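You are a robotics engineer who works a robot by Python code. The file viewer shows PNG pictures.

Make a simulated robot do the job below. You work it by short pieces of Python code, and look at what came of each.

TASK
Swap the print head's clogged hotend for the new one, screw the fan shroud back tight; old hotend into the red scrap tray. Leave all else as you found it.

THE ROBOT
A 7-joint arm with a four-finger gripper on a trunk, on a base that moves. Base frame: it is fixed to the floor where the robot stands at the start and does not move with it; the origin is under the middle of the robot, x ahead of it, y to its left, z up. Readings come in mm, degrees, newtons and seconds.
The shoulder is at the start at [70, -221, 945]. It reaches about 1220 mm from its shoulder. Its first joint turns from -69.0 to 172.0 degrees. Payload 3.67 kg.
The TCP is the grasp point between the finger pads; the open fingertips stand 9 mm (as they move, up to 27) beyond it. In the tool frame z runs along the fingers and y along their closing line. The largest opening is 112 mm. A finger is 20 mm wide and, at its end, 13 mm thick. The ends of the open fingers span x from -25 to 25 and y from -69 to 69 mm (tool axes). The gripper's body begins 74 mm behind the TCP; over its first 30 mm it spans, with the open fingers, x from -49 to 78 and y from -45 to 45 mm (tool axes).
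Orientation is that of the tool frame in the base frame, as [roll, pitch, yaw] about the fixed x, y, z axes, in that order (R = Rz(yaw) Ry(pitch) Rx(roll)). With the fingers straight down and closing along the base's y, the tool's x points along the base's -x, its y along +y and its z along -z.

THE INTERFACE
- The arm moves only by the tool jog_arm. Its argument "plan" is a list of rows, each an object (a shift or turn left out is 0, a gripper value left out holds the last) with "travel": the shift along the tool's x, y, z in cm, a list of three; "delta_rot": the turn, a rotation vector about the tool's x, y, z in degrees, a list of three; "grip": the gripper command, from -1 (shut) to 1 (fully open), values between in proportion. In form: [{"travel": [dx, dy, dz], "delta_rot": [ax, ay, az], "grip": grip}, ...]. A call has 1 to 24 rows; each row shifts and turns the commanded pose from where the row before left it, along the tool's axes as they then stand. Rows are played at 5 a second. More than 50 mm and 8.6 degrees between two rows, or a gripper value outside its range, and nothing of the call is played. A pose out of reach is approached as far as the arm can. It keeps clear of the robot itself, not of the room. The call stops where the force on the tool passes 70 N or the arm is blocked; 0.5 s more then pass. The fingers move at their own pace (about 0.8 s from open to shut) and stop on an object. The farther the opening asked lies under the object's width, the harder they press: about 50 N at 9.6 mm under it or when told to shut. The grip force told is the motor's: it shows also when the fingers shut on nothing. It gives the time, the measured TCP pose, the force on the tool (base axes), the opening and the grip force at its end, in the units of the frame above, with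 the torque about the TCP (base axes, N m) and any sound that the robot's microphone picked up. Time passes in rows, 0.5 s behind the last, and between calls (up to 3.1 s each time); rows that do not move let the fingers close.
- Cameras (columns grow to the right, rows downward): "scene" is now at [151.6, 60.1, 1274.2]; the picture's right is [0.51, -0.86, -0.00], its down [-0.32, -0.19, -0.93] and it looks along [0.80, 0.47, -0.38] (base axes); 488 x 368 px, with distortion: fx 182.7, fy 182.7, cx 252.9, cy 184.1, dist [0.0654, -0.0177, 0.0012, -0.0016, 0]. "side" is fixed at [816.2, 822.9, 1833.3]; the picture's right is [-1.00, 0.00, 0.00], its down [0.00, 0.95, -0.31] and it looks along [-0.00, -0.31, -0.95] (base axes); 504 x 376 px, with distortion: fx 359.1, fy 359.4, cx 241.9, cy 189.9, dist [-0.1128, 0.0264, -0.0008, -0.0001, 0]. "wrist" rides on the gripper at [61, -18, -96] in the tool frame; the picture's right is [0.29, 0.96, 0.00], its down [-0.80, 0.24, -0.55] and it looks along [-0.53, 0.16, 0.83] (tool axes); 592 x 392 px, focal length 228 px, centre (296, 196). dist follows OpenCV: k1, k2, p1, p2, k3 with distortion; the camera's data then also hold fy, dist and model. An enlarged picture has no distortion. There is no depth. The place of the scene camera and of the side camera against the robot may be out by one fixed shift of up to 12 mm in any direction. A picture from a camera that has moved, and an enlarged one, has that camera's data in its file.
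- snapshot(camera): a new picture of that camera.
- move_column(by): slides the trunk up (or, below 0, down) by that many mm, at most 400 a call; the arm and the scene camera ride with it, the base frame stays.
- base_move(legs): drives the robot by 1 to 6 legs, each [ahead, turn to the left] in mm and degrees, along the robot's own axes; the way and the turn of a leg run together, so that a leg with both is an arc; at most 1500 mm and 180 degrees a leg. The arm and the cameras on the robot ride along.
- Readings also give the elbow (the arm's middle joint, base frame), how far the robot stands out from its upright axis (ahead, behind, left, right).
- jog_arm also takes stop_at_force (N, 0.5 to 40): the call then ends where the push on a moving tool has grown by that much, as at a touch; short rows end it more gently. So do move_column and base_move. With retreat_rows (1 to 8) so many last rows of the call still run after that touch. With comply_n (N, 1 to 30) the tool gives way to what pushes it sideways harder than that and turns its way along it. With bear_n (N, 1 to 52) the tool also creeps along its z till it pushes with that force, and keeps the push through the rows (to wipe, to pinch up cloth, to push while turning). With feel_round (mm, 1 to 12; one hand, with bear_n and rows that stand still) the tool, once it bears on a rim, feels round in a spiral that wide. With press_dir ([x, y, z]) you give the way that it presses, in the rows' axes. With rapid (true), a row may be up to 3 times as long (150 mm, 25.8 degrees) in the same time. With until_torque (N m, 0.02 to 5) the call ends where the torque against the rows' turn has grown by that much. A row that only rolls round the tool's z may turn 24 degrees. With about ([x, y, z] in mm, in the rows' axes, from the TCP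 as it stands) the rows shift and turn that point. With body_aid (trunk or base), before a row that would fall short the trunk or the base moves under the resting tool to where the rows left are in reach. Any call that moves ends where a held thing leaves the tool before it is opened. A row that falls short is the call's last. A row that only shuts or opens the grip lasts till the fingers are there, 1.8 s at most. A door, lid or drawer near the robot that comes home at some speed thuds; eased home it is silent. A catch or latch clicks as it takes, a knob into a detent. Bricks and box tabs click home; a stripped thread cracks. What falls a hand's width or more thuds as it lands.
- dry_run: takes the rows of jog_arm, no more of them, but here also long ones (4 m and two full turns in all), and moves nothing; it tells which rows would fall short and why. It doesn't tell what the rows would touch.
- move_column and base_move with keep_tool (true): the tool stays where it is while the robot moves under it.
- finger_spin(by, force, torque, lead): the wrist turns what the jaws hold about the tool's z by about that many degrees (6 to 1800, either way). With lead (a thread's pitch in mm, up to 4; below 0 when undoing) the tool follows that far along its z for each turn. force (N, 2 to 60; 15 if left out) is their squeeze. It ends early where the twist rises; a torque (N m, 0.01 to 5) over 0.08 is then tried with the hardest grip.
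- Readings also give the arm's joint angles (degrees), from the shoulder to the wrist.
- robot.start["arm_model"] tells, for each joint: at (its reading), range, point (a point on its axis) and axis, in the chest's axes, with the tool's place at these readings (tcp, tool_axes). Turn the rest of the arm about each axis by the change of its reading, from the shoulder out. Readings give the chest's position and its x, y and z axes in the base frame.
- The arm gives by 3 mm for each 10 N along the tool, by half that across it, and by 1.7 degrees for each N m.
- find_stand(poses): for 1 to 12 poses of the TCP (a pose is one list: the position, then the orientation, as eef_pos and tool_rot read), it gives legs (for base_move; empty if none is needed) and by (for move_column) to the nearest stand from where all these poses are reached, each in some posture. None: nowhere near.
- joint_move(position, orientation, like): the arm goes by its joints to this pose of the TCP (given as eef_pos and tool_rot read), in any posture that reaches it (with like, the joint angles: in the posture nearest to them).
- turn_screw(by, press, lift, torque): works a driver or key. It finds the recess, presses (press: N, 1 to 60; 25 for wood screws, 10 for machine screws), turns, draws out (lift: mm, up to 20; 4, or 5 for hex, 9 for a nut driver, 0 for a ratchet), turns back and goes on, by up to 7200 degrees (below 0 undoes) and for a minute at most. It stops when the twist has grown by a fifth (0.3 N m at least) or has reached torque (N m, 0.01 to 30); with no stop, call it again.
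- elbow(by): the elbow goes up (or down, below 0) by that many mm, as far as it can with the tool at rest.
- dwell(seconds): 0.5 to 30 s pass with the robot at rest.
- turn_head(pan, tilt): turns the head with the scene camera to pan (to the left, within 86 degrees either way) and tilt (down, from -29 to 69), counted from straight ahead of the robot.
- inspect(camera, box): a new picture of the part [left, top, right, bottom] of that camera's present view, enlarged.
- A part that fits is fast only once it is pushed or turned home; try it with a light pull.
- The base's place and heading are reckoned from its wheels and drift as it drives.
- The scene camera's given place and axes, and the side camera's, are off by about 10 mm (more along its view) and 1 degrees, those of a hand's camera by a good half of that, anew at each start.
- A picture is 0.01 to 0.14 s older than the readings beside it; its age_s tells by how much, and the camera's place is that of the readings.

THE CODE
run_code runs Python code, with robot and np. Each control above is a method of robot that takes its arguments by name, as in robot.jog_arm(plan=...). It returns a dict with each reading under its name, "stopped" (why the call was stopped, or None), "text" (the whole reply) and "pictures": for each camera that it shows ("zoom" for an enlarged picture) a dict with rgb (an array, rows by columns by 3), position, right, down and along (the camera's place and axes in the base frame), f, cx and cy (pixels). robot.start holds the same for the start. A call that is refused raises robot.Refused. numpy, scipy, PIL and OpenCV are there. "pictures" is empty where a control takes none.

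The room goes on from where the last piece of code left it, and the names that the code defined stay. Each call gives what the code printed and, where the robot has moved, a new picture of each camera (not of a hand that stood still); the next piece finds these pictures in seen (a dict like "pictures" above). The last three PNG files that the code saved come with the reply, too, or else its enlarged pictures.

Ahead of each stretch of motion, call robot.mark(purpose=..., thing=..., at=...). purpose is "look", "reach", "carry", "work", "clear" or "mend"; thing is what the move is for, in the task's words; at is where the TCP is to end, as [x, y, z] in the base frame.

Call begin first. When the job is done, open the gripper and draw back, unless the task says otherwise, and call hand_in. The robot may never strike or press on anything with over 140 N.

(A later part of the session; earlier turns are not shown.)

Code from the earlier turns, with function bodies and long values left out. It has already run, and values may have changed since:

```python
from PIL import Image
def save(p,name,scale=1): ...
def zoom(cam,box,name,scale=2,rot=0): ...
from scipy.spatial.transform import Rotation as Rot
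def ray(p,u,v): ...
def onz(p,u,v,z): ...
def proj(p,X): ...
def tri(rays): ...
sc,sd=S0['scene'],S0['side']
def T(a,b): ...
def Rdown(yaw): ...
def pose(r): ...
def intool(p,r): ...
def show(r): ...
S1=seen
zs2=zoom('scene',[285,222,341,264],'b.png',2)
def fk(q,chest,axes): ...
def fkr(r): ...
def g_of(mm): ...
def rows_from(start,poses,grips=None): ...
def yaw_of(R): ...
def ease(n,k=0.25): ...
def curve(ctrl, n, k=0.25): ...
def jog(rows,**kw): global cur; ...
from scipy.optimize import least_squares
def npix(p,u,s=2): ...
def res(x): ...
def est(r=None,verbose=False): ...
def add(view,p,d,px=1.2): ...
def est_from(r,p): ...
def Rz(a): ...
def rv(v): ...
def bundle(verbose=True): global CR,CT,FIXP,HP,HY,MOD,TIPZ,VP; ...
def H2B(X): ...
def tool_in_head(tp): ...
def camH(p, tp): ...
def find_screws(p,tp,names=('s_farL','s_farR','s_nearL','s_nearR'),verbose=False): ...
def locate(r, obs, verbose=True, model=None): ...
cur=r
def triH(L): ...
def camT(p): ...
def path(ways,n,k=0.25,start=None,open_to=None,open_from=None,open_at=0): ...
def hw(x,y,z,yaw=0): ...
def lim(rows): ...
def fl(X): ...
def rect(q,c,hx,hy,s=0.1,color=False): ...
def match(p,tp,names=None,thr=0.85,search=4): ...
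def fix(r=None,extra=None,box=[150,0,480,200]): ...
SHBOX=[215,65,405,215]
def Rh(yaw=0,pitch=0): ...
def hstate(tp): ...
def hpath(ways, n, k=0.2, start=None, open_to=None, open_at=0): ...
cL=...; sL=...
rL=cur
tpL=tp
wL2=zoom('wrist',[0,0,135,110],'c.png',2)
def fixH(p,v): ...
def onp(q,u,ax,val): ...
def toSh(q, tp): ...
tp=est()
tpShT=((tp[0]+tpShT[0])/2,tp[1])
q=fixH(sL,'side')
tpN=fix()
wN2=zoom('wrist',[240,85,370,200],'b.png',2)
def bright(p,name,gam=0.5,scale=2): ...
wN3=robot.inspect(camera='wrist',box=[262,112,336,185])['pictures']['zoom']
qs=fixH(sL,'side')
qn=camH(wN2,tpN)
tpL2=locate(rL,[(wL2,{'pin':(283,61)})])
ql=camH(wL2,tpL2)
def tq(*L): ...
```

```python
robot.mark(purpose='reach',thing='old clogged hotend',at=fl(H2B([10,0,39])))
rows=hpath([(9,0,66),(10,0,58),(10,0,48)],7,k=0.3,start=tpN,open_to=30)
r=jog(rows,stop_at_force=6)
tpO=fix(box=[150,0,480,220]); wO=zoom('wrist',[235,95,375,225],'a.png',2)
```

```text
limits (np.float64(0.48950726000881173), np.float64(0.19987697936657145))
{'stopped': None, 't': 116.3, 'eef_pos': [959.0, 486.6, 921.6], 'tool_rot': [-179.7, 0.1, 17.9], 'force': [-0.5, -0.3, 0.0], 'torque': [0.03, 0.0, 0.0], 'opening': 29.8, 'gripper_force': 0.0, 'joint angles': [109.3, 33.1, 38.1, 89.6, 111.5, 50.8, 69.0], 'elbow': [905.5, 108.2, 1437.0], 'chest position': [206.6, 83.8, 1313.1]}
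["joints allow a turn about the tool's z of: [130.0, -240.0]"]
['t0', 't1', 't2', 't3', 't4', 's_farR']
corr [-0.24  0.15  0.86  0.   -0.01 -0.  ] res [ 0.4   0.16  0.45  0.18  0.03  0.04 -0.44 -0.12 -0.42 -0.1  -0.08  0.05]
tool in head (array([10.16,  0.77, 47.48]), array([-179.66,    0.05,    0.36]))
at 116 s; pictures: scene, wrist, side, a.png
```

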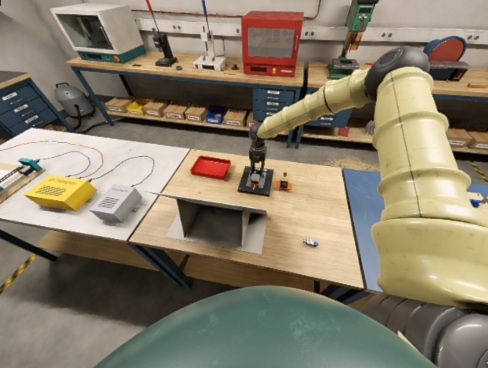

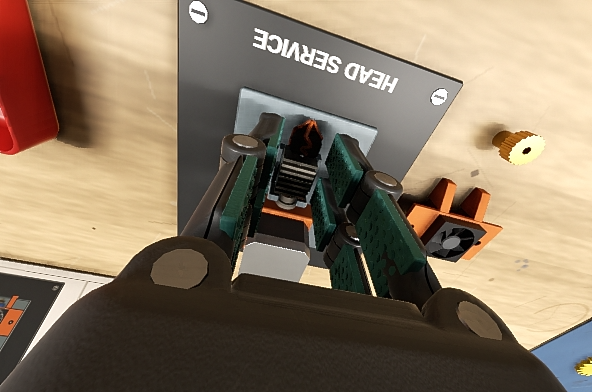

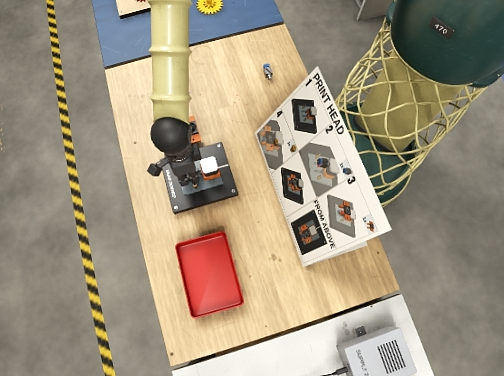

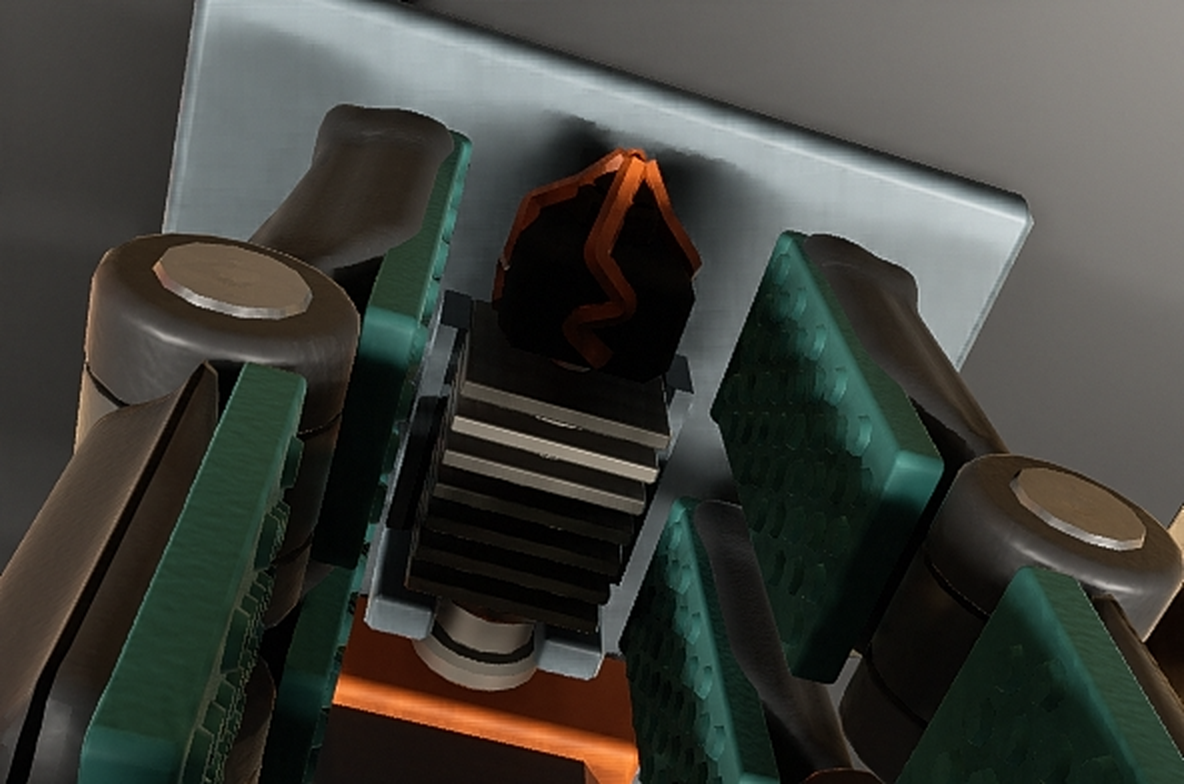

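```python
def nudge(tp,target,n=3,gain=1.0,rgain=0.7):
    t,R=tp; t2=H2B(target[:3]); R2=Rh(*target[3:]) if len(target)>3 else Rh()
    w=Rot.from_matrix(R2@R.T).as_rotvec()*rgain; d=(t2-t)*np.array([gain,gain,1])
    return rows_from(tp,[(t+d*np.array([min(1,1.6*s),min(1,1.6*s),s]),Rot.from_rotvec(w*min(1,1.6*s)).as_matrix()@R) for s in ease(n)])
r=jog(nudge(tpO,(10,0,39.0),3),stop_at_force=5)
tpP=fix(box=[150,0,480,220]); HBOX=[235,95,375,235]; wP=zoom('wrist',HBOX,'a.png',2)
s=hstate(tpP)
if not r['stopped'] and abs(s[1])<1.2 and s[0]>8.5 and s[2]>37.8:
    r=jog([{'grip':g_of(15)}])
    tpOld=fix(box=[150,0,480,220]); wOld=zoom('wrist',HBOX,'b.png',2); bright(wOld,'b.png',0.7)
```

```text
{'stopped': None, 't': 117.4, 'eef_pos': [959.4, 486.5, 912.5], 'tool_rot': [179.9, 0.0, 17.5], 'force': [0.3, 0.5, 1.1], 'torque': [0.04, 0.0, 0.02], 'opening': 29.8, 'gripper_force': 0.0, 'joint angles': [108.7, 32.7, 37.8, 89.1, 111.3, 50.5, 69.6], 'elbow': [906.3, 108.4, 1431.8], 'chest position': [206.6, 83.9, 1313.1]}
["joints allow a turn about the tool's z of: [130.0, -240.0]"]
['t0', 't1', 't2', 't3', 't4', 's_farR']
corr [-0.22 -0.12  0.98 -0.   -0.01 -0.02] res [ 0.59  0.27  0.27  0.21 -0.07  0.15 -0.45  0.08 -0.18 -0.47 -0.1   0.03]
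tool in head (array([10.9 , -0.2 , 38.89]), array([179.9 ,  -0.03,  -0.16]))
{'stopped': None, 't': 118.0, 'eef_pos': [958.1, 485.3, 913.7], 'tool_rot': [179.9, 0.1, 17.5], 'force': [-0.3, -0.5, 0.0], 'torque': [0.03, 0.0, 0.0], 'opening': 22.1, 'gripper_force': 31.3, 'joint angles': [108.8, 32.8, 37.8, 89.2, 111.2, 50.5, 69.7], 'elbow': [906.3, 108.4, 1431.8], 'chest position': [206.5, 83.8, 1313.1]}
['mean force: [0.0, 0.43, -0.11]', "joints allow a turn about the tool's z of: [130.0, -240.0]"]
['t0', 't1', 't2', 't3', 't4', 's_farR']
corr [-0.36  0.67  0.39  0.02  0.    0.01] res [ 0.7  -0.03 -0.24  0.27  0.04  0.34 -0.19  0.24 -0.33 -0.53 -0.18 -0.24]
tool in head (array([10.26, -0.35, 39.52]), array([179.96,  -0.01,  -0.15]))
at 118 s; pictures: scene, wrist, side, a.png, b.png
```

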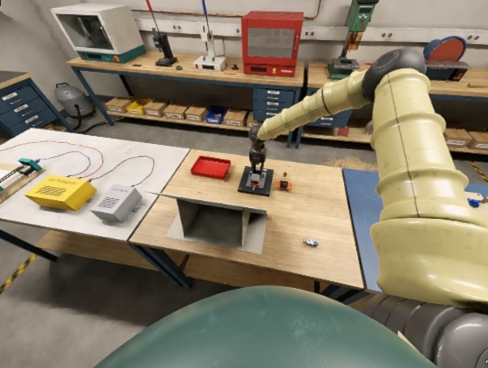

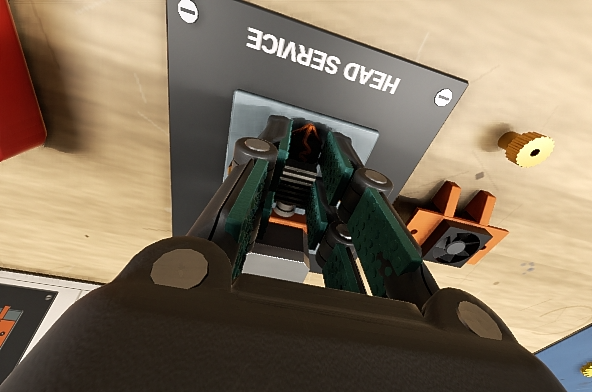

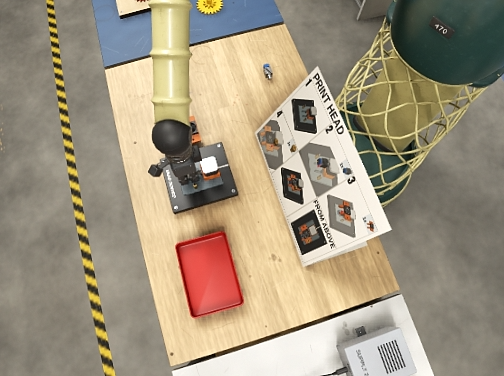

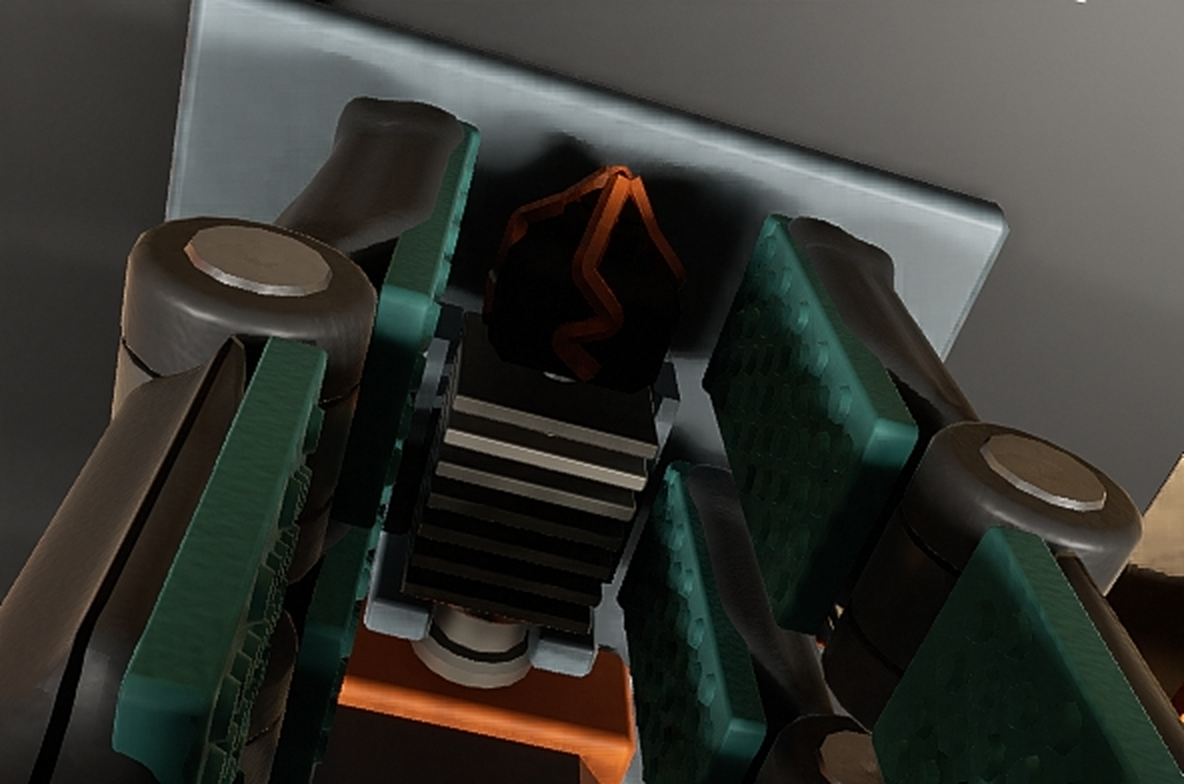

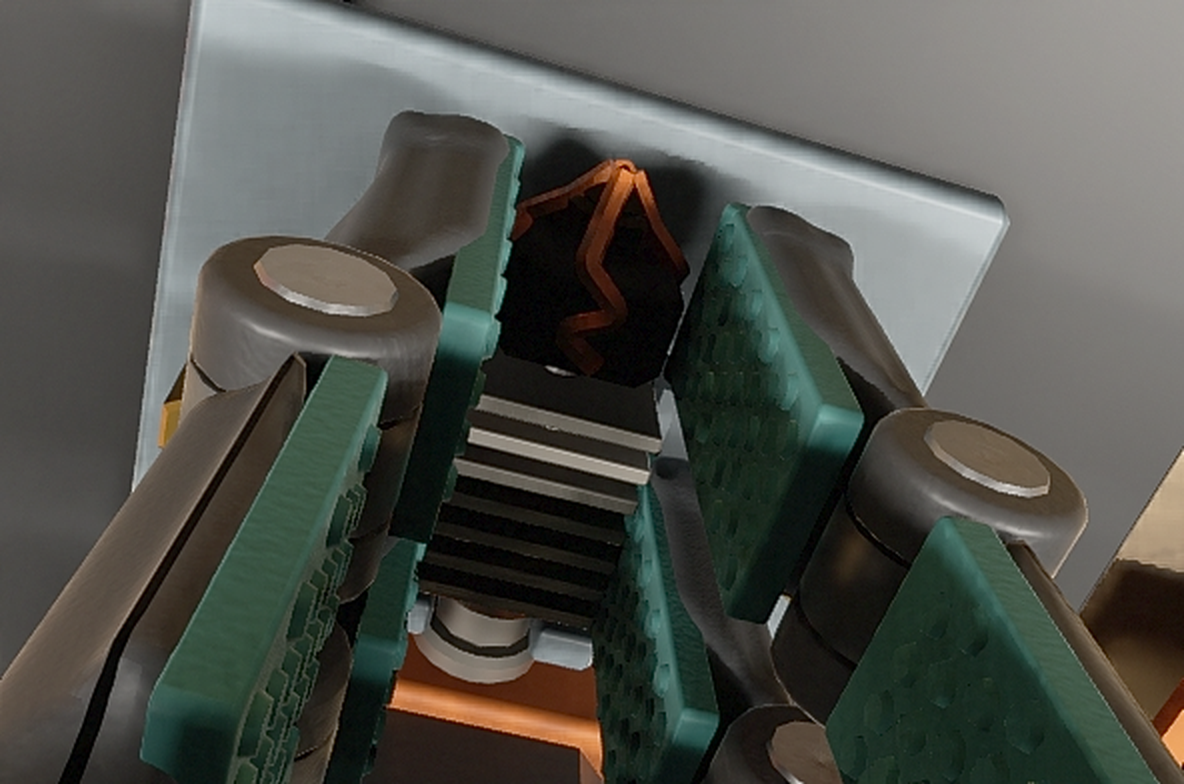

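```python
q=fixH(sd,'side'); tc=np.array([onp(q,u,2,0) for u in[(351,487),(451,461),(488,607),(384,636)]]); print(tc,tc.mean(0))
TR=tc.mean(0)+[0,-15,0]
robot.mark(purpose='carry',thing='old clogged hotend',at=fl(H2B([TR[0],TR[1],17])))
print(robot.dry_run(plan=rows_from(tpOld,[(H2B([10,0,105]),Rh()),(H2B([TR[0],TR[1],100]),Rh()),(H2B([TR[0],TR[1],12]),Rh())]))['text'])
r=jog([{'travel':[0,0,-d]} for d in(0.2,0.4,0.5,0.5,0.5)],stop_at_force=12)
tpQ=fix(box=[150,0,480,220]); wQ=zoom('wrist',HBOX,'a.png',2); bright(wQ,'a.png',0.7)
```

```text
[[ 93.6  170.89   0.  ]
 [-45.08 176.21   0.  ]
 [-36.17 373.29   0.  ]
 [101.25 369.13   0.  ]] [ 28.4  272.38   0.  ]
every row is in reach
{'stopped': None, 't': 119.4, 'eef_pos': [959.1, 485.9, 935.2], 'tool_rot': [179.9, 0.0, 17.5], 'force': [0.0, 0.4, -1.2], 'torque': [-0.01, 0.04, -0.02], 'opening': 22.1, 'gripper_force': 30.8, 'joint angles': [110.5, 33.2, 38.1, 90.0, 111.8, 51.9, 69.5], 'elbow': [902.1, 101.0, 1442.6], 'chest position': [206.5, 83.8, 1313.1]}
["joints allow a turn about the tool's z of: [130.0, -240.0]"]
['t0', 't1', 't2', 't3', 't4', 's_farR', 's_farL']
corr [-0.16  0.2   0.11 -0.   -0.    0.  ] res [ 0.41  0.16  0.06  0.04  0.12  0.05 -0.28 -0.09 -0.72 -0.25 -0.11  0.01
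  0.4   0.13]
tool in head (array([10.76,  0.14, 60.73]), array([179.88,  -0.04,  -0.17]))
at 119 s; pictures: scene, wrist, side, a.png
```

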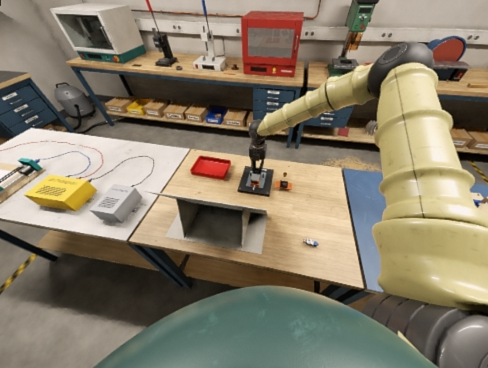

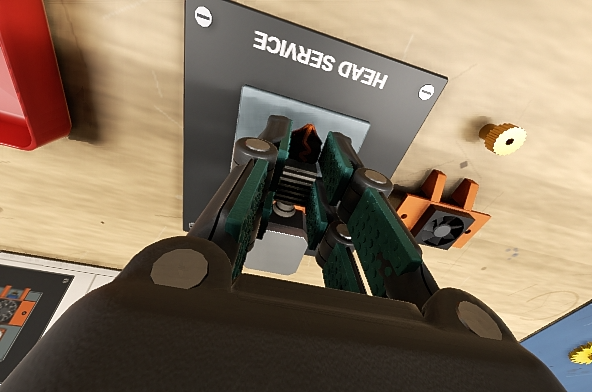

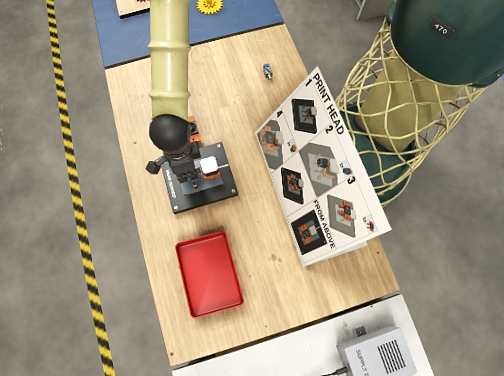

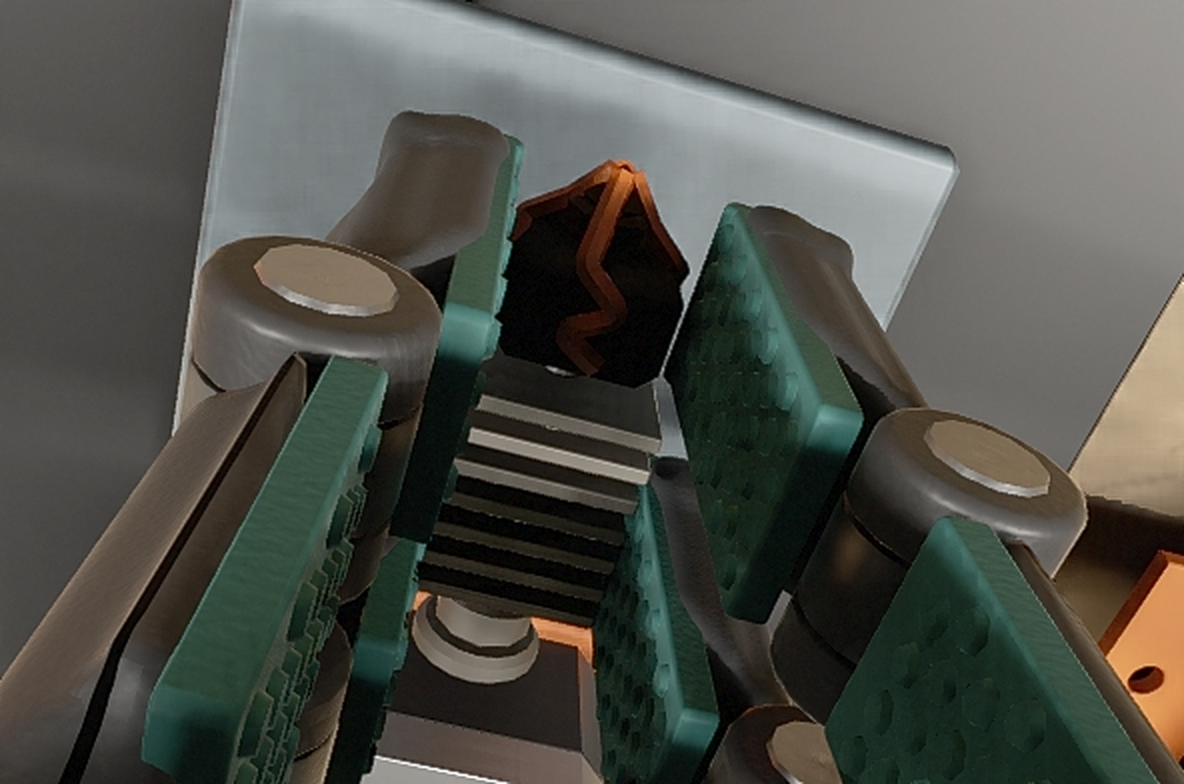

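```python
r=jog(hpath([(11,0,85),(13,10,108),(TR[0],TR[1],100),(TR[0],TR[1],50),(TR[0],TR[1],24)],16,start=tpQ))
print(np.array(hstate(est())))
if not r['stopped']:
    r=jog([{'travel':[0,0,0.15]}]*2+[{'travel':[0,0,0.08]}]*14,stop_at_force=2.5); tp=est(); print(np.array(hstate(tp)))
zoom('side',[160,215,260,325],'a.png',2)
sR=zoom('side',[174,152,226,194],'b.png',2)
```

```text
limits (np.float64(2.5585363643649335), np.float64(0.12983083785567107))
{'stopped': None, 't': 123.0, 'eef_pos': [897.6, 737.0, 898.6], 'tool_rot': [179.9, 0.0, 17.5], 'force': [-0.4, 0.7, -1.3], 'torque': [-0.03, -0.01, -0.03], 'opening': 22.1, 'gripper_force': 30.8, 'joint angles': [95.4, 8.8, 48.2, 55.8, 120.5, 60.8, 65.4], 'elbow': [812.4, 316.6, 1336.3], 'chest position': [206.4, 83.9, 1313.1]}
["joints allow a turn about the tool's z of: [120.0, -240.0]"]
[ 28.6  257.21  23.63  -0.18  -0.08]
{'stopped': "stopped in row 9: the force on the tool changed by as much as was asked; the commanded pose now lies on the row's line, as far along as the tool got", 't': 125.3, 'eef_pos': [898.1, 736.1, 891.1], 'tool_rot': [179.9, 0.1, 17.5], 'force': [-0.7, 0.4, 0.9], 'torque': [-0.03, 0.03, 0.0], 'opening': 22.1, 'gripper_force': 30.8, 'joint angles': [94.8, 8.6, 48.2, 55.3, 120.4, 60.7, 65.1], 'elbow': [809.1, 316.7, 1333.3], 'chest position': [206.2, 83.9, 1313.1]}
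["joints allow a turn about the tool's z of: [120.0, -240.0]", "stopped in row 9: the force on the tool changed by as much as was asked; the commanded pose now lies on the row's line, as far along as the tool got"]
[ 28.56 256.88  16.86  -0.11   0.02]
at 125 s; pictures: scene, wrist, side, a.png, b.png
```

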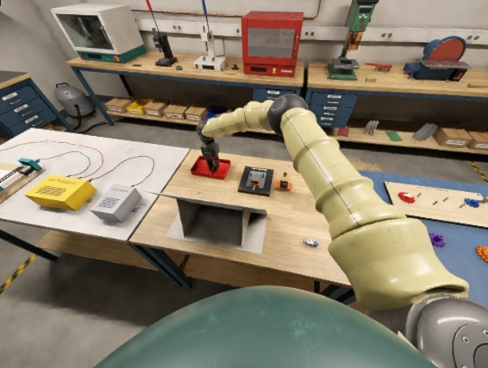

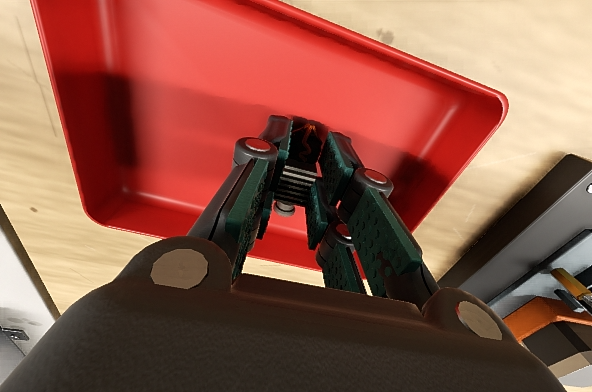

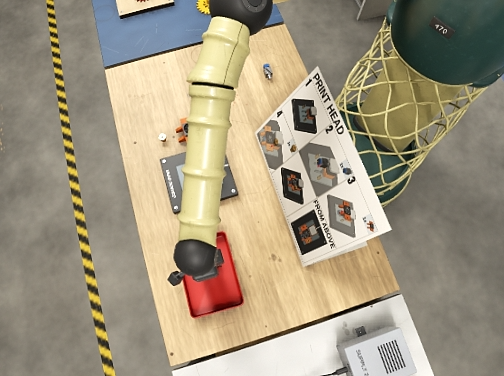

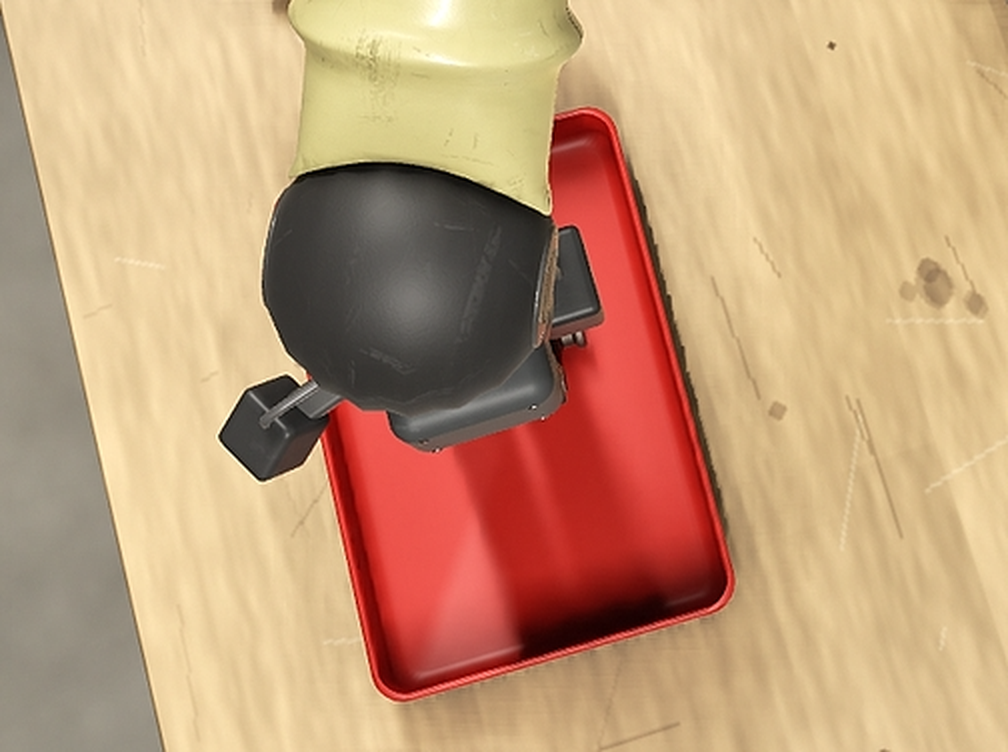

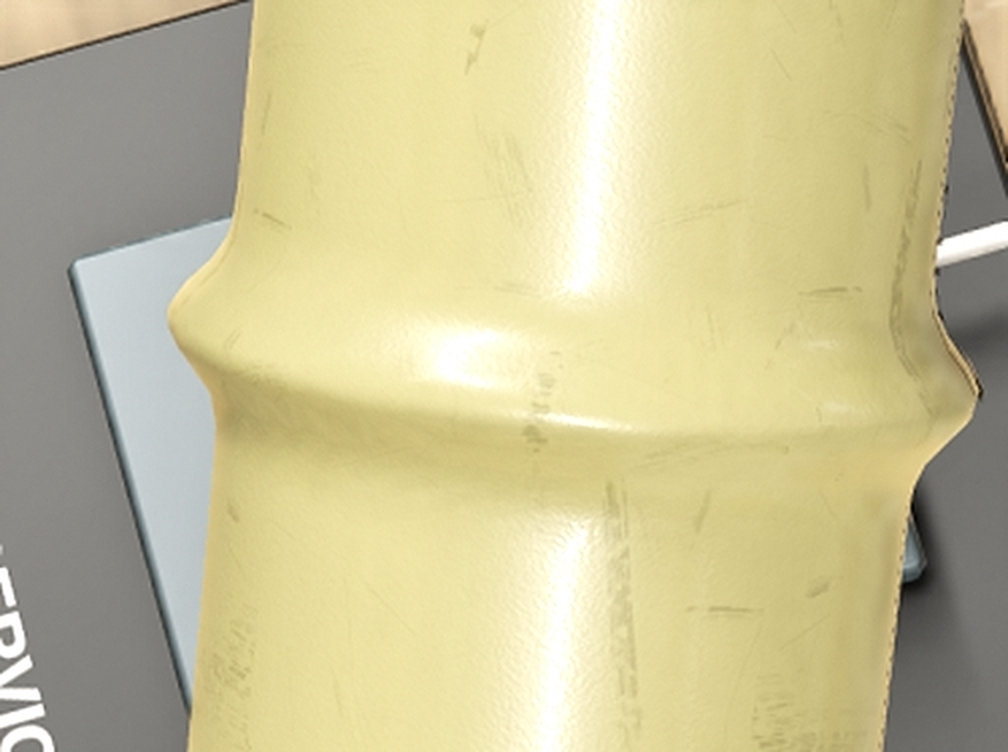

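```python
robot.mark(purpose='clear',thing='old clogged hotend',at=fl(tp[0]))
r=jog([{'grip':g_of(40)}])
sN=zoom('side',[240,50,296,92],'a.png',2)
q=fixH(sN,'side'); c4=np.array([onp(q,np.array(u)*2/1.5,2,-3.1) for u in[(323,240),(408,226),(434,308),(349,324)]]); print(c4,c4.mean(0))
d=c4[0]+c4[1]-c4[2]-c4[3]; print('yaw',np.degrees(np.arctan2(d[1],d[0]))); d=c4[0]+c4[3]-c4[2]-c4[1]; print('yaw',np.degrees(np.arctan2(d[1],d[0]))-90)
q=fixH(zs2,'scene'); c5=np.array([onp(q,u,2,-3.1) for u in[(505,319),(500,404),(388,377),(395,293)]]); print(c5,c5.mean(0))
q=fixH(sd,'side'); print('card',onp(q,(635,132),2,240),onp(q,(783,459),2,240),onp(q,(511,265),2,-22),onp(q,(609,533),2,-22))
q=fixH(S1['scene'],'scene'); print('card foot',onp(q,(261*2,255*2),2,-24),onp(q,(267*2,213*2),2,-24))
```

```text
{'stopped': None, 't': 125.9, 'eef_pos': [898.4, 736.1, 890.6], 'tool_rot': [179.9, 0.1, 17.5], 'force': [-1.0, 0.0, -0.4], 'torque': [0.01, -0.03, 0.01], 'opening': 40.0, 'gripper_force': 0.1, 'joint angles': [94.8, 8.6, 48.2, 55.2, 120.5, 60.7, 65.1], 'elbow': [809.1, 316.7, 1333.3], 'chest position': [206.3, 84.0, 1313.1]}
['mean force: [-0.13, 0.13, 0.61]', "joints allow a turn about the tool's z of: [120.0, -240.0]"]
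[[-311.12 -294.2    -3.1 ]
 [-332.39 -291.87   -3.1 ]
 [-330.86 -267.45   -3.1 ]
 [-309.56 -269.24   -3.1 ]] [-320.98 -280.69   -3.1 ]
yaw -93.57998476027389
yaw -95.5340317402003
[[-311.81 -293.83   -3.1 ]
 [-333.37 -292.13   -3.1 ]
 [-331.63 -266.6    -3.1 ]
 [-310.07 -268.3    -3.1 ]] [-321.72 -280.21   -3.1 ]
card [-365.34  -91.68  240.  ] [-368.39  327.36  240.  ] [-216.99  -90.    -22.  ] [-220.83  329.91  -22.  ]
card foot [-407.8   -88.52  -24.  ] [-206.97  -85.21  -24.  ]
at 126 s; pictures: scene, wrist, side, a.png
```

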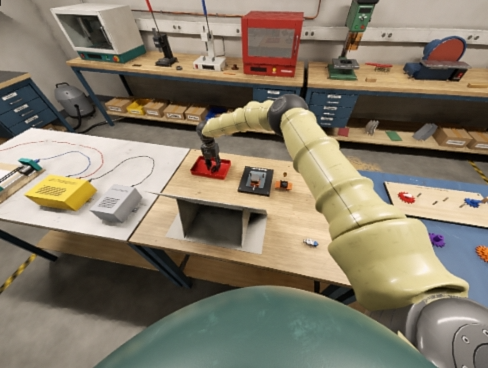

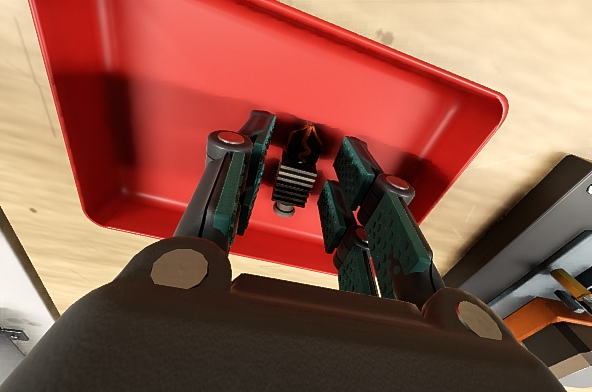

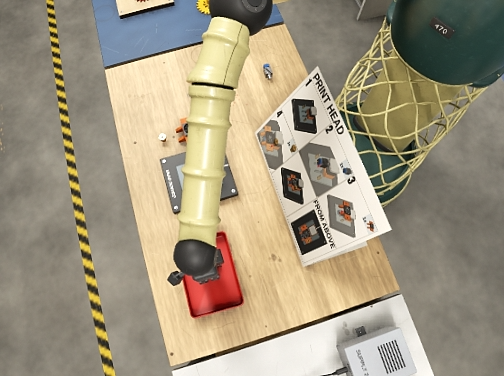

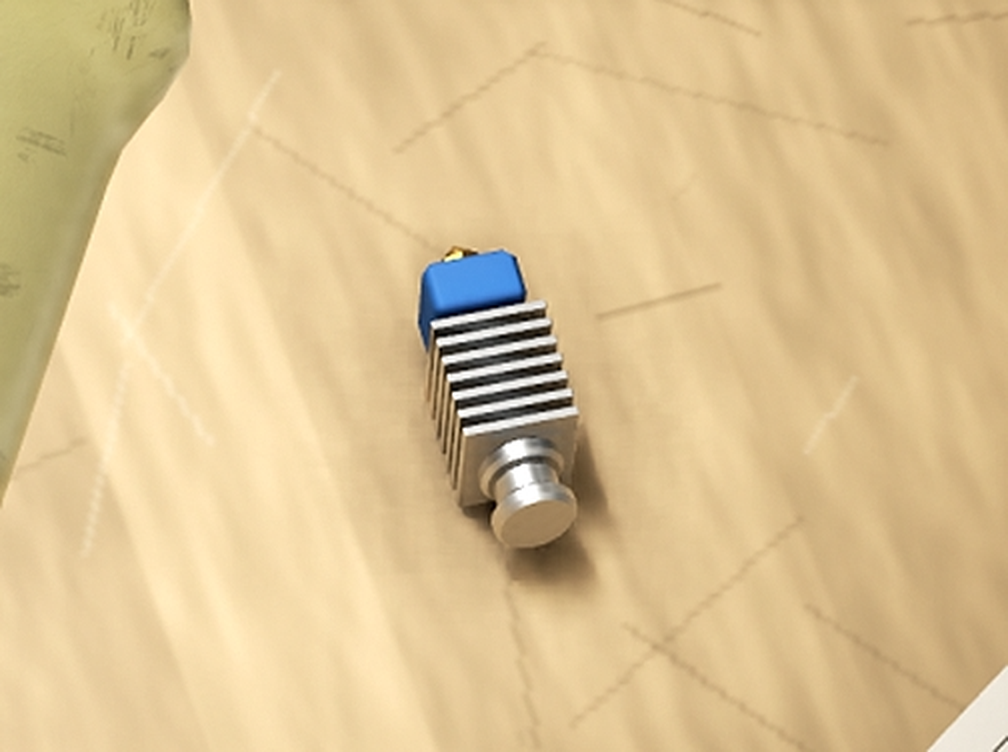

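```python
NH=(-322.1,-290.8); NY=-94.2
tp=est()
rows=hpath([(28.5,257,55,0),(28,245,125,-3),(0,-235,130,-58),(*NH,125,NY+3),(*NH,55,NY)],24,k=0.15,start=tp)
d=robot.dry_run(plan=rows); print(d['text'])
d2=robot.dry_run(plan=rows_from(tp,[(H2B([28,245,125]),Rh()),(H2B([0,-235,130]),Rh(-58)),(H2B([*NH,125]),Rh(NY)),(H2B([*NH,12]),Rh(NY))])); print(d2['text'])
if d['text'].strip()=='every row is in reach' and d2['text'].strip()=='every row is in reach' and lim(rows)[0]<5:
    robot.mark(purpose='reach',thing='new hotend',at=fl(H2B([*NH,14.4])))
    r=jog(rows); tpS=est(verbose=True); print(np.array(hstate(tpS)))
    wS=zoom('wrist',[240,85,370,200],'a.png',2)
    sR=zoom('side',[174,152,226,194],'b.png',2)
```

```text
limits (np.float64(4.142027514949135), np.float64(5.706136175240821))
would fall short: row 21, 22, 23, 24 (row 21: joint 4, 7 at its end (1 is at the shoulder); short by 5.0 mm and 1.0 degrees; the last pose is in reach with the trunk moved by 50.0 mm; with body_aid the robot looks for a place from which the rows are in reach)
would fall short: row 3, 4 (row 3: joint 4, 7 at its end (1 is at the shoulder); short by 41.0 mm and 5.0 degrees; another posture of the arm reaches the last pose; with body_aid the robot looks for a place from which the rows are in reach)
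at 126 s; pictures: scene, wrist, side
```

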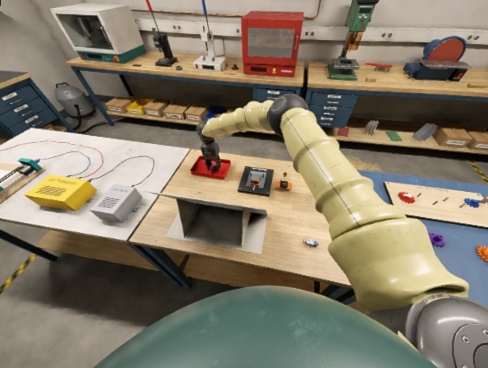

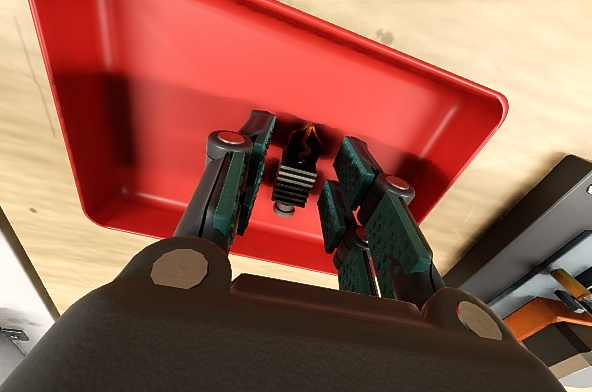

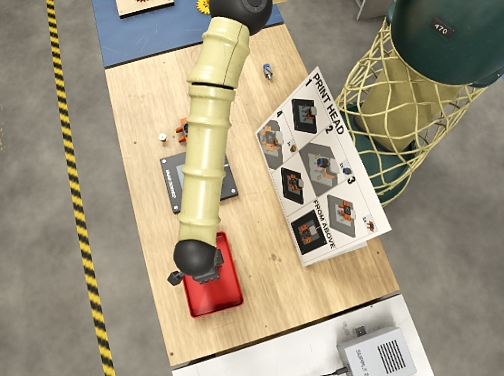

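```python
CH=np.array(cur['chest position']); AX=cur['chest axes']; print(cur['trunk travel left (down, up)'])
def ik(t,R,q0,fixj=None,dz=0):
    def f(q):
        a,B,_=fk(q,CH+[0,0,dz],AX); o=np.r_[a-t,Rot.from_matrix(B@R.T).as_rotvec(degrees=True)*5,(q-q0)*1e-3]
        return np.r_[o,(q[2]-fixj)*5] if fixj is not None else o
    s=least_squares(f,np.array(q0,float)); return s.x,np.abs(s.fun[:6]).max(),fk(s.x,CH+[0,0,dz],AX)[2][3]
for z in(14,55,100):
    q0=np.array([116,60,10,135,90,45,160.])
    for j3 in(40,30,20,10,0,-10,-20):
        q,e,el=ik(H2B([*NH,z]),Rh(NY),q0,j3); print(z,q.round(0),round(e,2),el.round(0))
for ways in ([(28.5,257,55,0),(28,245,125,-3),(0,-215,125,-58),(-260,-290,60,NY+8),(*NH,50,NY)],):
    rows=hpath(ways,24,k=0.15,start=tp); print(robot.dry_run(plan=rows)['text'])
```

```text
[-762.0, 78.0]
14 [105.  84.  40. 142.  62.  68. 186.] 0.0 [ 843. -316. 1307.]
14 [114.  82.  30. 142.  62.  66. 187.] 0.0 [ 849. -308. 1321.]
14 [123.  79.  20. 142.  62.  63. 189.] 0.0 [ 858. -292. 1345.]
14 [130.  72.  10. 142.  62.  56. 193.] 0.0 [ 872. -256. 1391.]
14 [133.  57.   0. 142.  59.  42. 204.] 0.0 [ 889. -154. 1480.]
14 [130.  30. -10. 142.  32.  21. 242.] 0.0 [ 862.   55. 1570.]
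14 [123.   5. -20. 142. -39.  23. 324.] 0.0 [ 772.  265. 1563.]
55 [111.  87.  40. 144.  67.  73. 183.] 0.0 [ 828. -336. 1307.]
55 [121.  86.  30. 144.  67.  72. 184.] 0.0 [ 831. -333. 1316.]
55 [130.  84.  20. 144.  67.  70. 185.] 0.0 [ 836. -325. 1331.]
55 [138.  79.  10. 144.  67.  65. 187.] 0.0 [ 846. -307. 1365.]
55 [142.  65.   0. 144.  67.  51. 194.] 0.0 [ 866. -233. 1462.]
55 [138.  36. -10. 144.  52.  24. 220.] 0.0 [ 849.  -18. 1600.]
55 [130.   8. -20. 144. -37.  17. 320.] 0.0 [ 762.  221. 1618.]
100 [119.  89.  40. 146.  73.  78. 181.] 0.0 [ 815. -353. 1303.]
100 [129.  89.  30. 146.  73.  78. 181.] 0.0 [ 815. -353. 1305.]
100 [139.  89.  20. 146.  73.  78. 182.] 0.0 [ 816. -352. 1309.]
100 [148.  87.  10. 146.  73.  76. 182.] 0.0 [ 819. -349. 1319.]
100 [155.  79.  -0. 146.  74.  68. 185.] 0.0 [ 833. -321. 1388.]
100 [170.  93. -10. 146.  72.  81. 180.] 0.0 [ 808. -360. 1278.]
100 [180.  91. -20. 146.  72.  80. 181.] 0.0 [ 811. -357. 1288.]
limits (np.float64(3.9606988431964814), np.float64(5.391859936635311))
every row is in reach
at 126 s; pictures: scene, wrist, side
```

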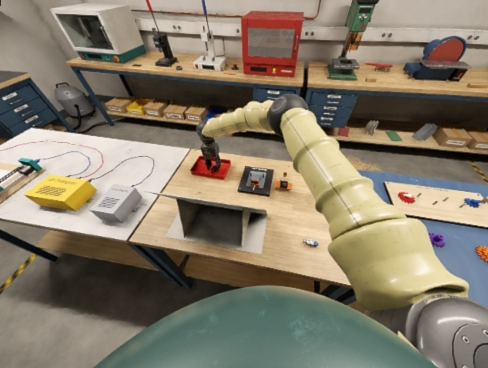

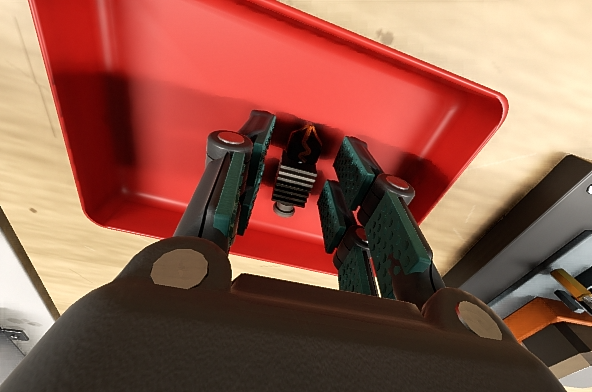

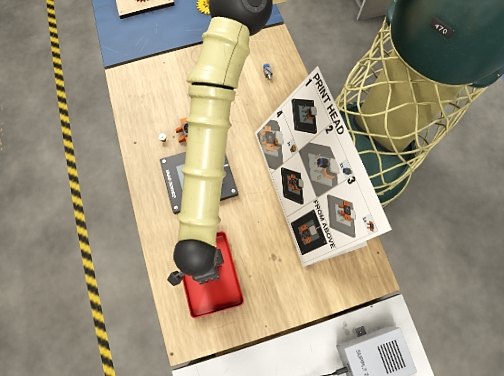

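```python
for z in(14,50):
    q0=np.array([105,84,40,142,62,68,186.])
    for j3 in(60,80,100,110,120,130,140):
        q,e,el=ik(H2B([*NH,z]),Rh(NY),q0,j3); q0=q; print(z,q.round(0),round(e,2),el.round(0))
for yy in (NY,NY+180):
    k_=yy/NY
    rows=hpath([(28.5,257,55,0),(28,245,125,-3*k_),(0,-215,125,-58*k_),(-260,-290,60,(NY+8)*k_),(*NH,50,yy)],22,k=0.15,start=tp)
    print(robot.dry_run(plan=rows+[{'travel':[0,0,1.8]}]*2)['text'])
```

```text
14 [ 86.  85.  60. 142.  62.  70. 184.] 0.0 [ 835. -326. 1289.]
14 [ 67.  86.  80. 142.  62.  72. 184.] 0.0 [ 830. -332. 1277.]
14 [ 47.  86. 100. 142.  61.  73. 183.] 0.0 [ 825. -337. 1267.]
14 [ 38.  86. 110. 142.  61.  74. 182.] 0.0 [ 823. -339. 1261.]
14 [ 28.  85. 120. 142.  61.  75. 182.] 0.0 [ 820. -342. 1255.]
14 [ 18.  85. 130. 142.  61.  76. 181.] 0.0 [ 816. -345. 1247.]
14 [  9.  84. 140. 142.  61.  77. 181.] 0.0 [ 811. -349. 1237.]
50 [ 91.  87.  60. 144.  66.  74. 183.] 0.0 [ 826. -339. 1296.]
50 [ 72.  87.  80. 144.  66.  75. 182.] 0.0 [ 823. -342. 1288.]
50 [ 52.  87. 100. 144.  66.  75. 182.] 0.0 [ 821. -345. 1282.]
50 [ 42.  87. 110. 144.  66.  76. 182.] 0.0 [ 819. -346. 1278.]
50 [ 32.  87. 120. 144.  66.  76. 182.] 0.0 [ 818. -347. 1274.]
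50 [ 23.  87. 130. 144.  66.  77. 181.] 0.0 [ 816. -349. 1269.]
50 [ 13.  86. 140. 144.  66.  78. 181.] 0.0 [ 813. -351. 1263.]
limits (np.float64(4.318432772508878), np.float64(5.871417796169762))
every row is in reach
limits (np.float64(4.318432772508878), np.float64(5.347851878039971))
every row is in reach
at 126 s; pictures: scene, wrist, side
```

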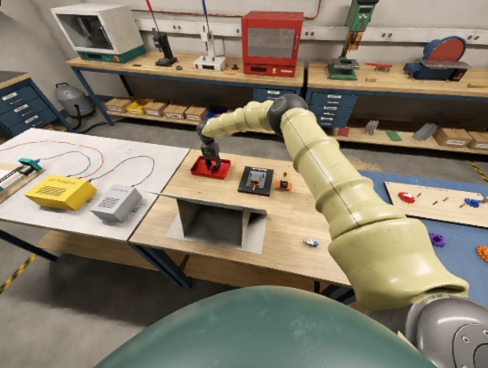

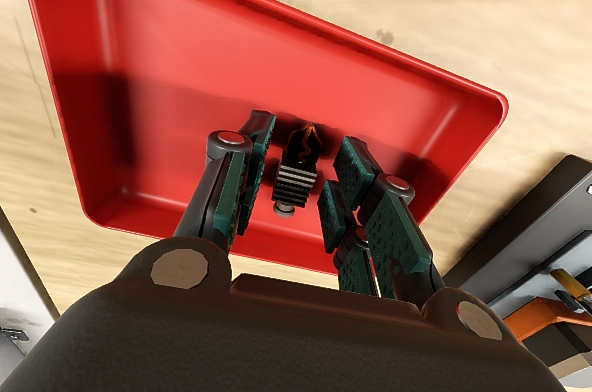

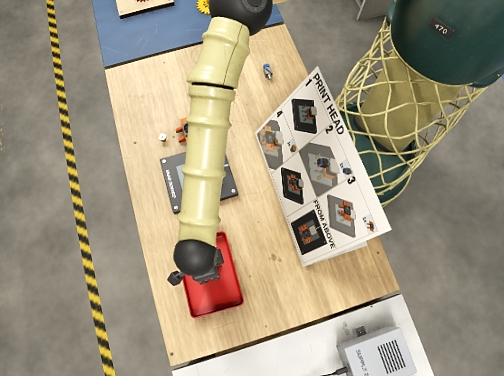

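```python
NY2=NY+180
robot.mark(purpose='reach',thing='new hotend',at=fl(H2B([*NH,14.4])))
rows=hpath([(28.5,257,55,0),(28,245,125,3),(0,-215,130,53),(-270,-290,65,NY2-5),(*NH,45,NY2)],24,k=0.15,start=tp)
r=jog(rows); rS=cur; tpS=est(verbose=True); print(np.array(hstate(tpS)))
wS=zoom('wrist',[240,95,370,210],'a.png',2)
sR=zoom('side',[174,152,226,194],'b.png',2)
```

```text
limits (np.float64(3.965441605294148), np.float64(5.021741633794351))
{'stopped': None, 't': 131.2, 'eef_pos': [728.7, 108.4, 920.5], 'tool_rot': [-179.9, -0.3, 103.5], 'force': [-0.6, 0.4, -0.2], 'torque': [-0.01, 0.03, -0.04], 'opening': 40.0, 'gripper_force': 0.0, 'joint angles': [128.3, 82.8, 19.8, 143.9, 65.6, 67.7, 5.4], 'elbow': [842.0, -319.1, 1334.3], 'chest position': [206.5, 83.7, 1313.1]}
["joints allow a turn about the tool's z of: [160.0, -350.0]"]
eef [728.7 108.4 920.5] fk [728.77 107.84 918.64] cam [730.07 108.22 918.57]
[array([-179.9,   -0.3,  103.5]), array([-179.98,   -0.3 ,  103.56]), array([-179.92,   -0.58,  103.62])]
[-322.4  -290.56   44.96   85.94   -0.39]
at 131 s; pictures: scene, wrist, side, a.png, b.png
```

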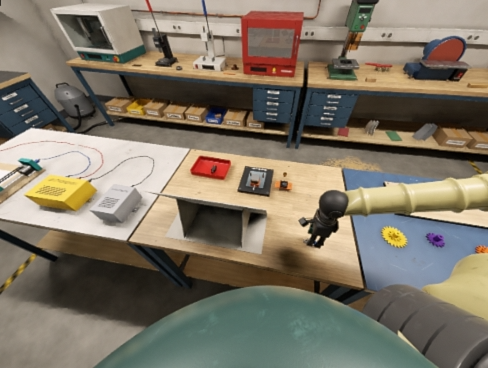

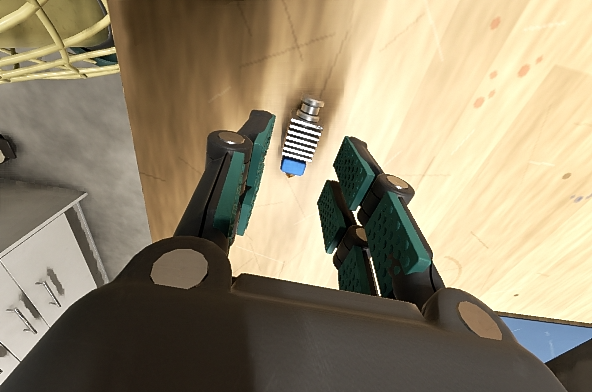

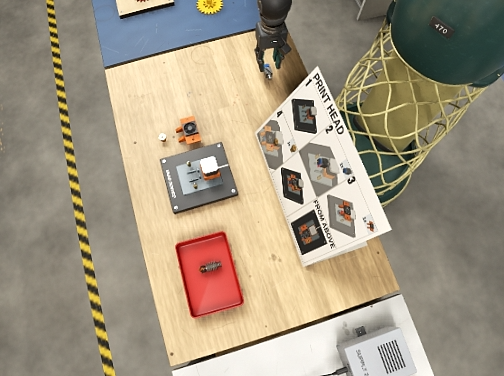

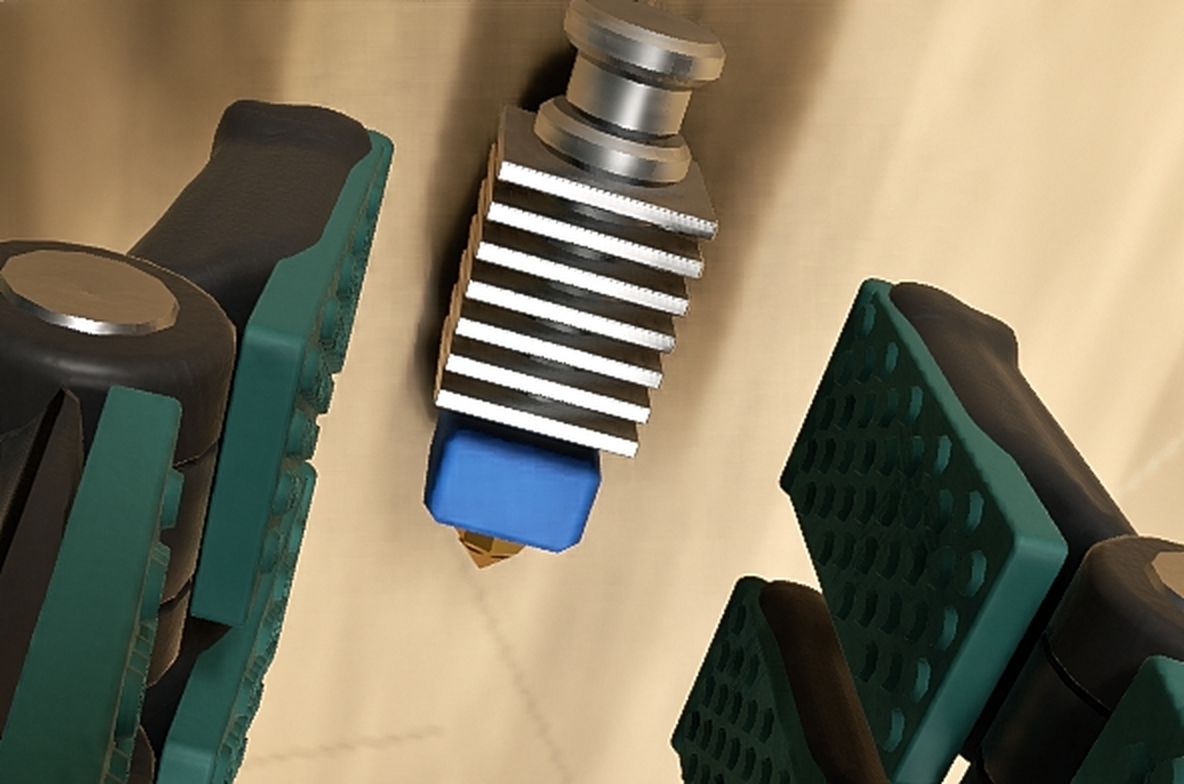

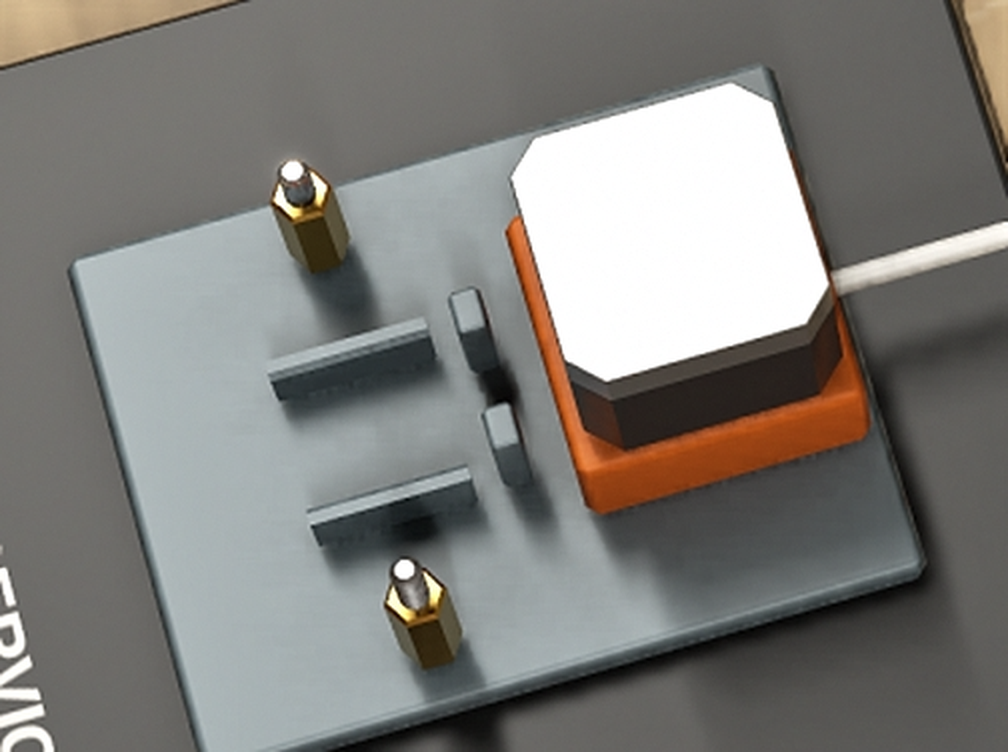

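```python
q=camH(wS,tpS); c4=np.array([onp(q,u,2,-3.1) for u in[(502,160),(718,223),(634,457),(435,404)]]); print(c4,c4.mean(0))
print([np.linalg.norm(c4[i]-c4[(i+1)%4]) for i in range(4)])
d=c4[0]+c4[1]-c4[2]-c4[3]; y1=np.degrees(np.arctan2(d[1],d[0])); d=c4[0]+c4[3]-c4[2]-c4[1]; y2=np.degrees(np.arctan2(d[1],d[0]))-90; print(y1,y2)
print('nozzle',onp(q,(481,568),2,-14.1),'bottom corner',onp(q,(505,104),2,-25.1))
print('block',[onp(q,u,2,-6) for u in[(423,500),(600,490),(598,452)]])
q=camH(wN2,tpN); print('old block',[onp(q,u,2,18) for u in[(506,238),(712,208),(686,296),(519,268)]])
```

```text
[[-331.34 -269.52   -3.1 ]
 [-309.9  -270.99   -3.1 ]
 [-311.79 -296.46   -3.1 ]
 [-333.19 -294.97   -3.1 ]] [-321.55 -282.99   -3.1 ]
[np.float64(21.487476574641537), np.float64(25.53868094003275), np.float64(21.454616215783535), np.float64(25.516408696326742)]
85.79455565458385 86.03316664570039
nozzle [-324.04 -318.9   -14.1 ] bottom corner [-331.38 -269.54  -25.1 ]
block [array([-332.44, -307.47,   -6.  ]), array([-313.94, -302.29,   -6.  ]), array([-315.19, -297.98,   -6.  ])]
old block [array([18.11,  9.17, 18.  ]), array([26.1 , -8.78, 18.  ]), array([17.53, -9.15, 18.  ]), array([15.71,  7.21, 18.  ])]
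at 131 s; pictures: none, as the robot has not moved
```

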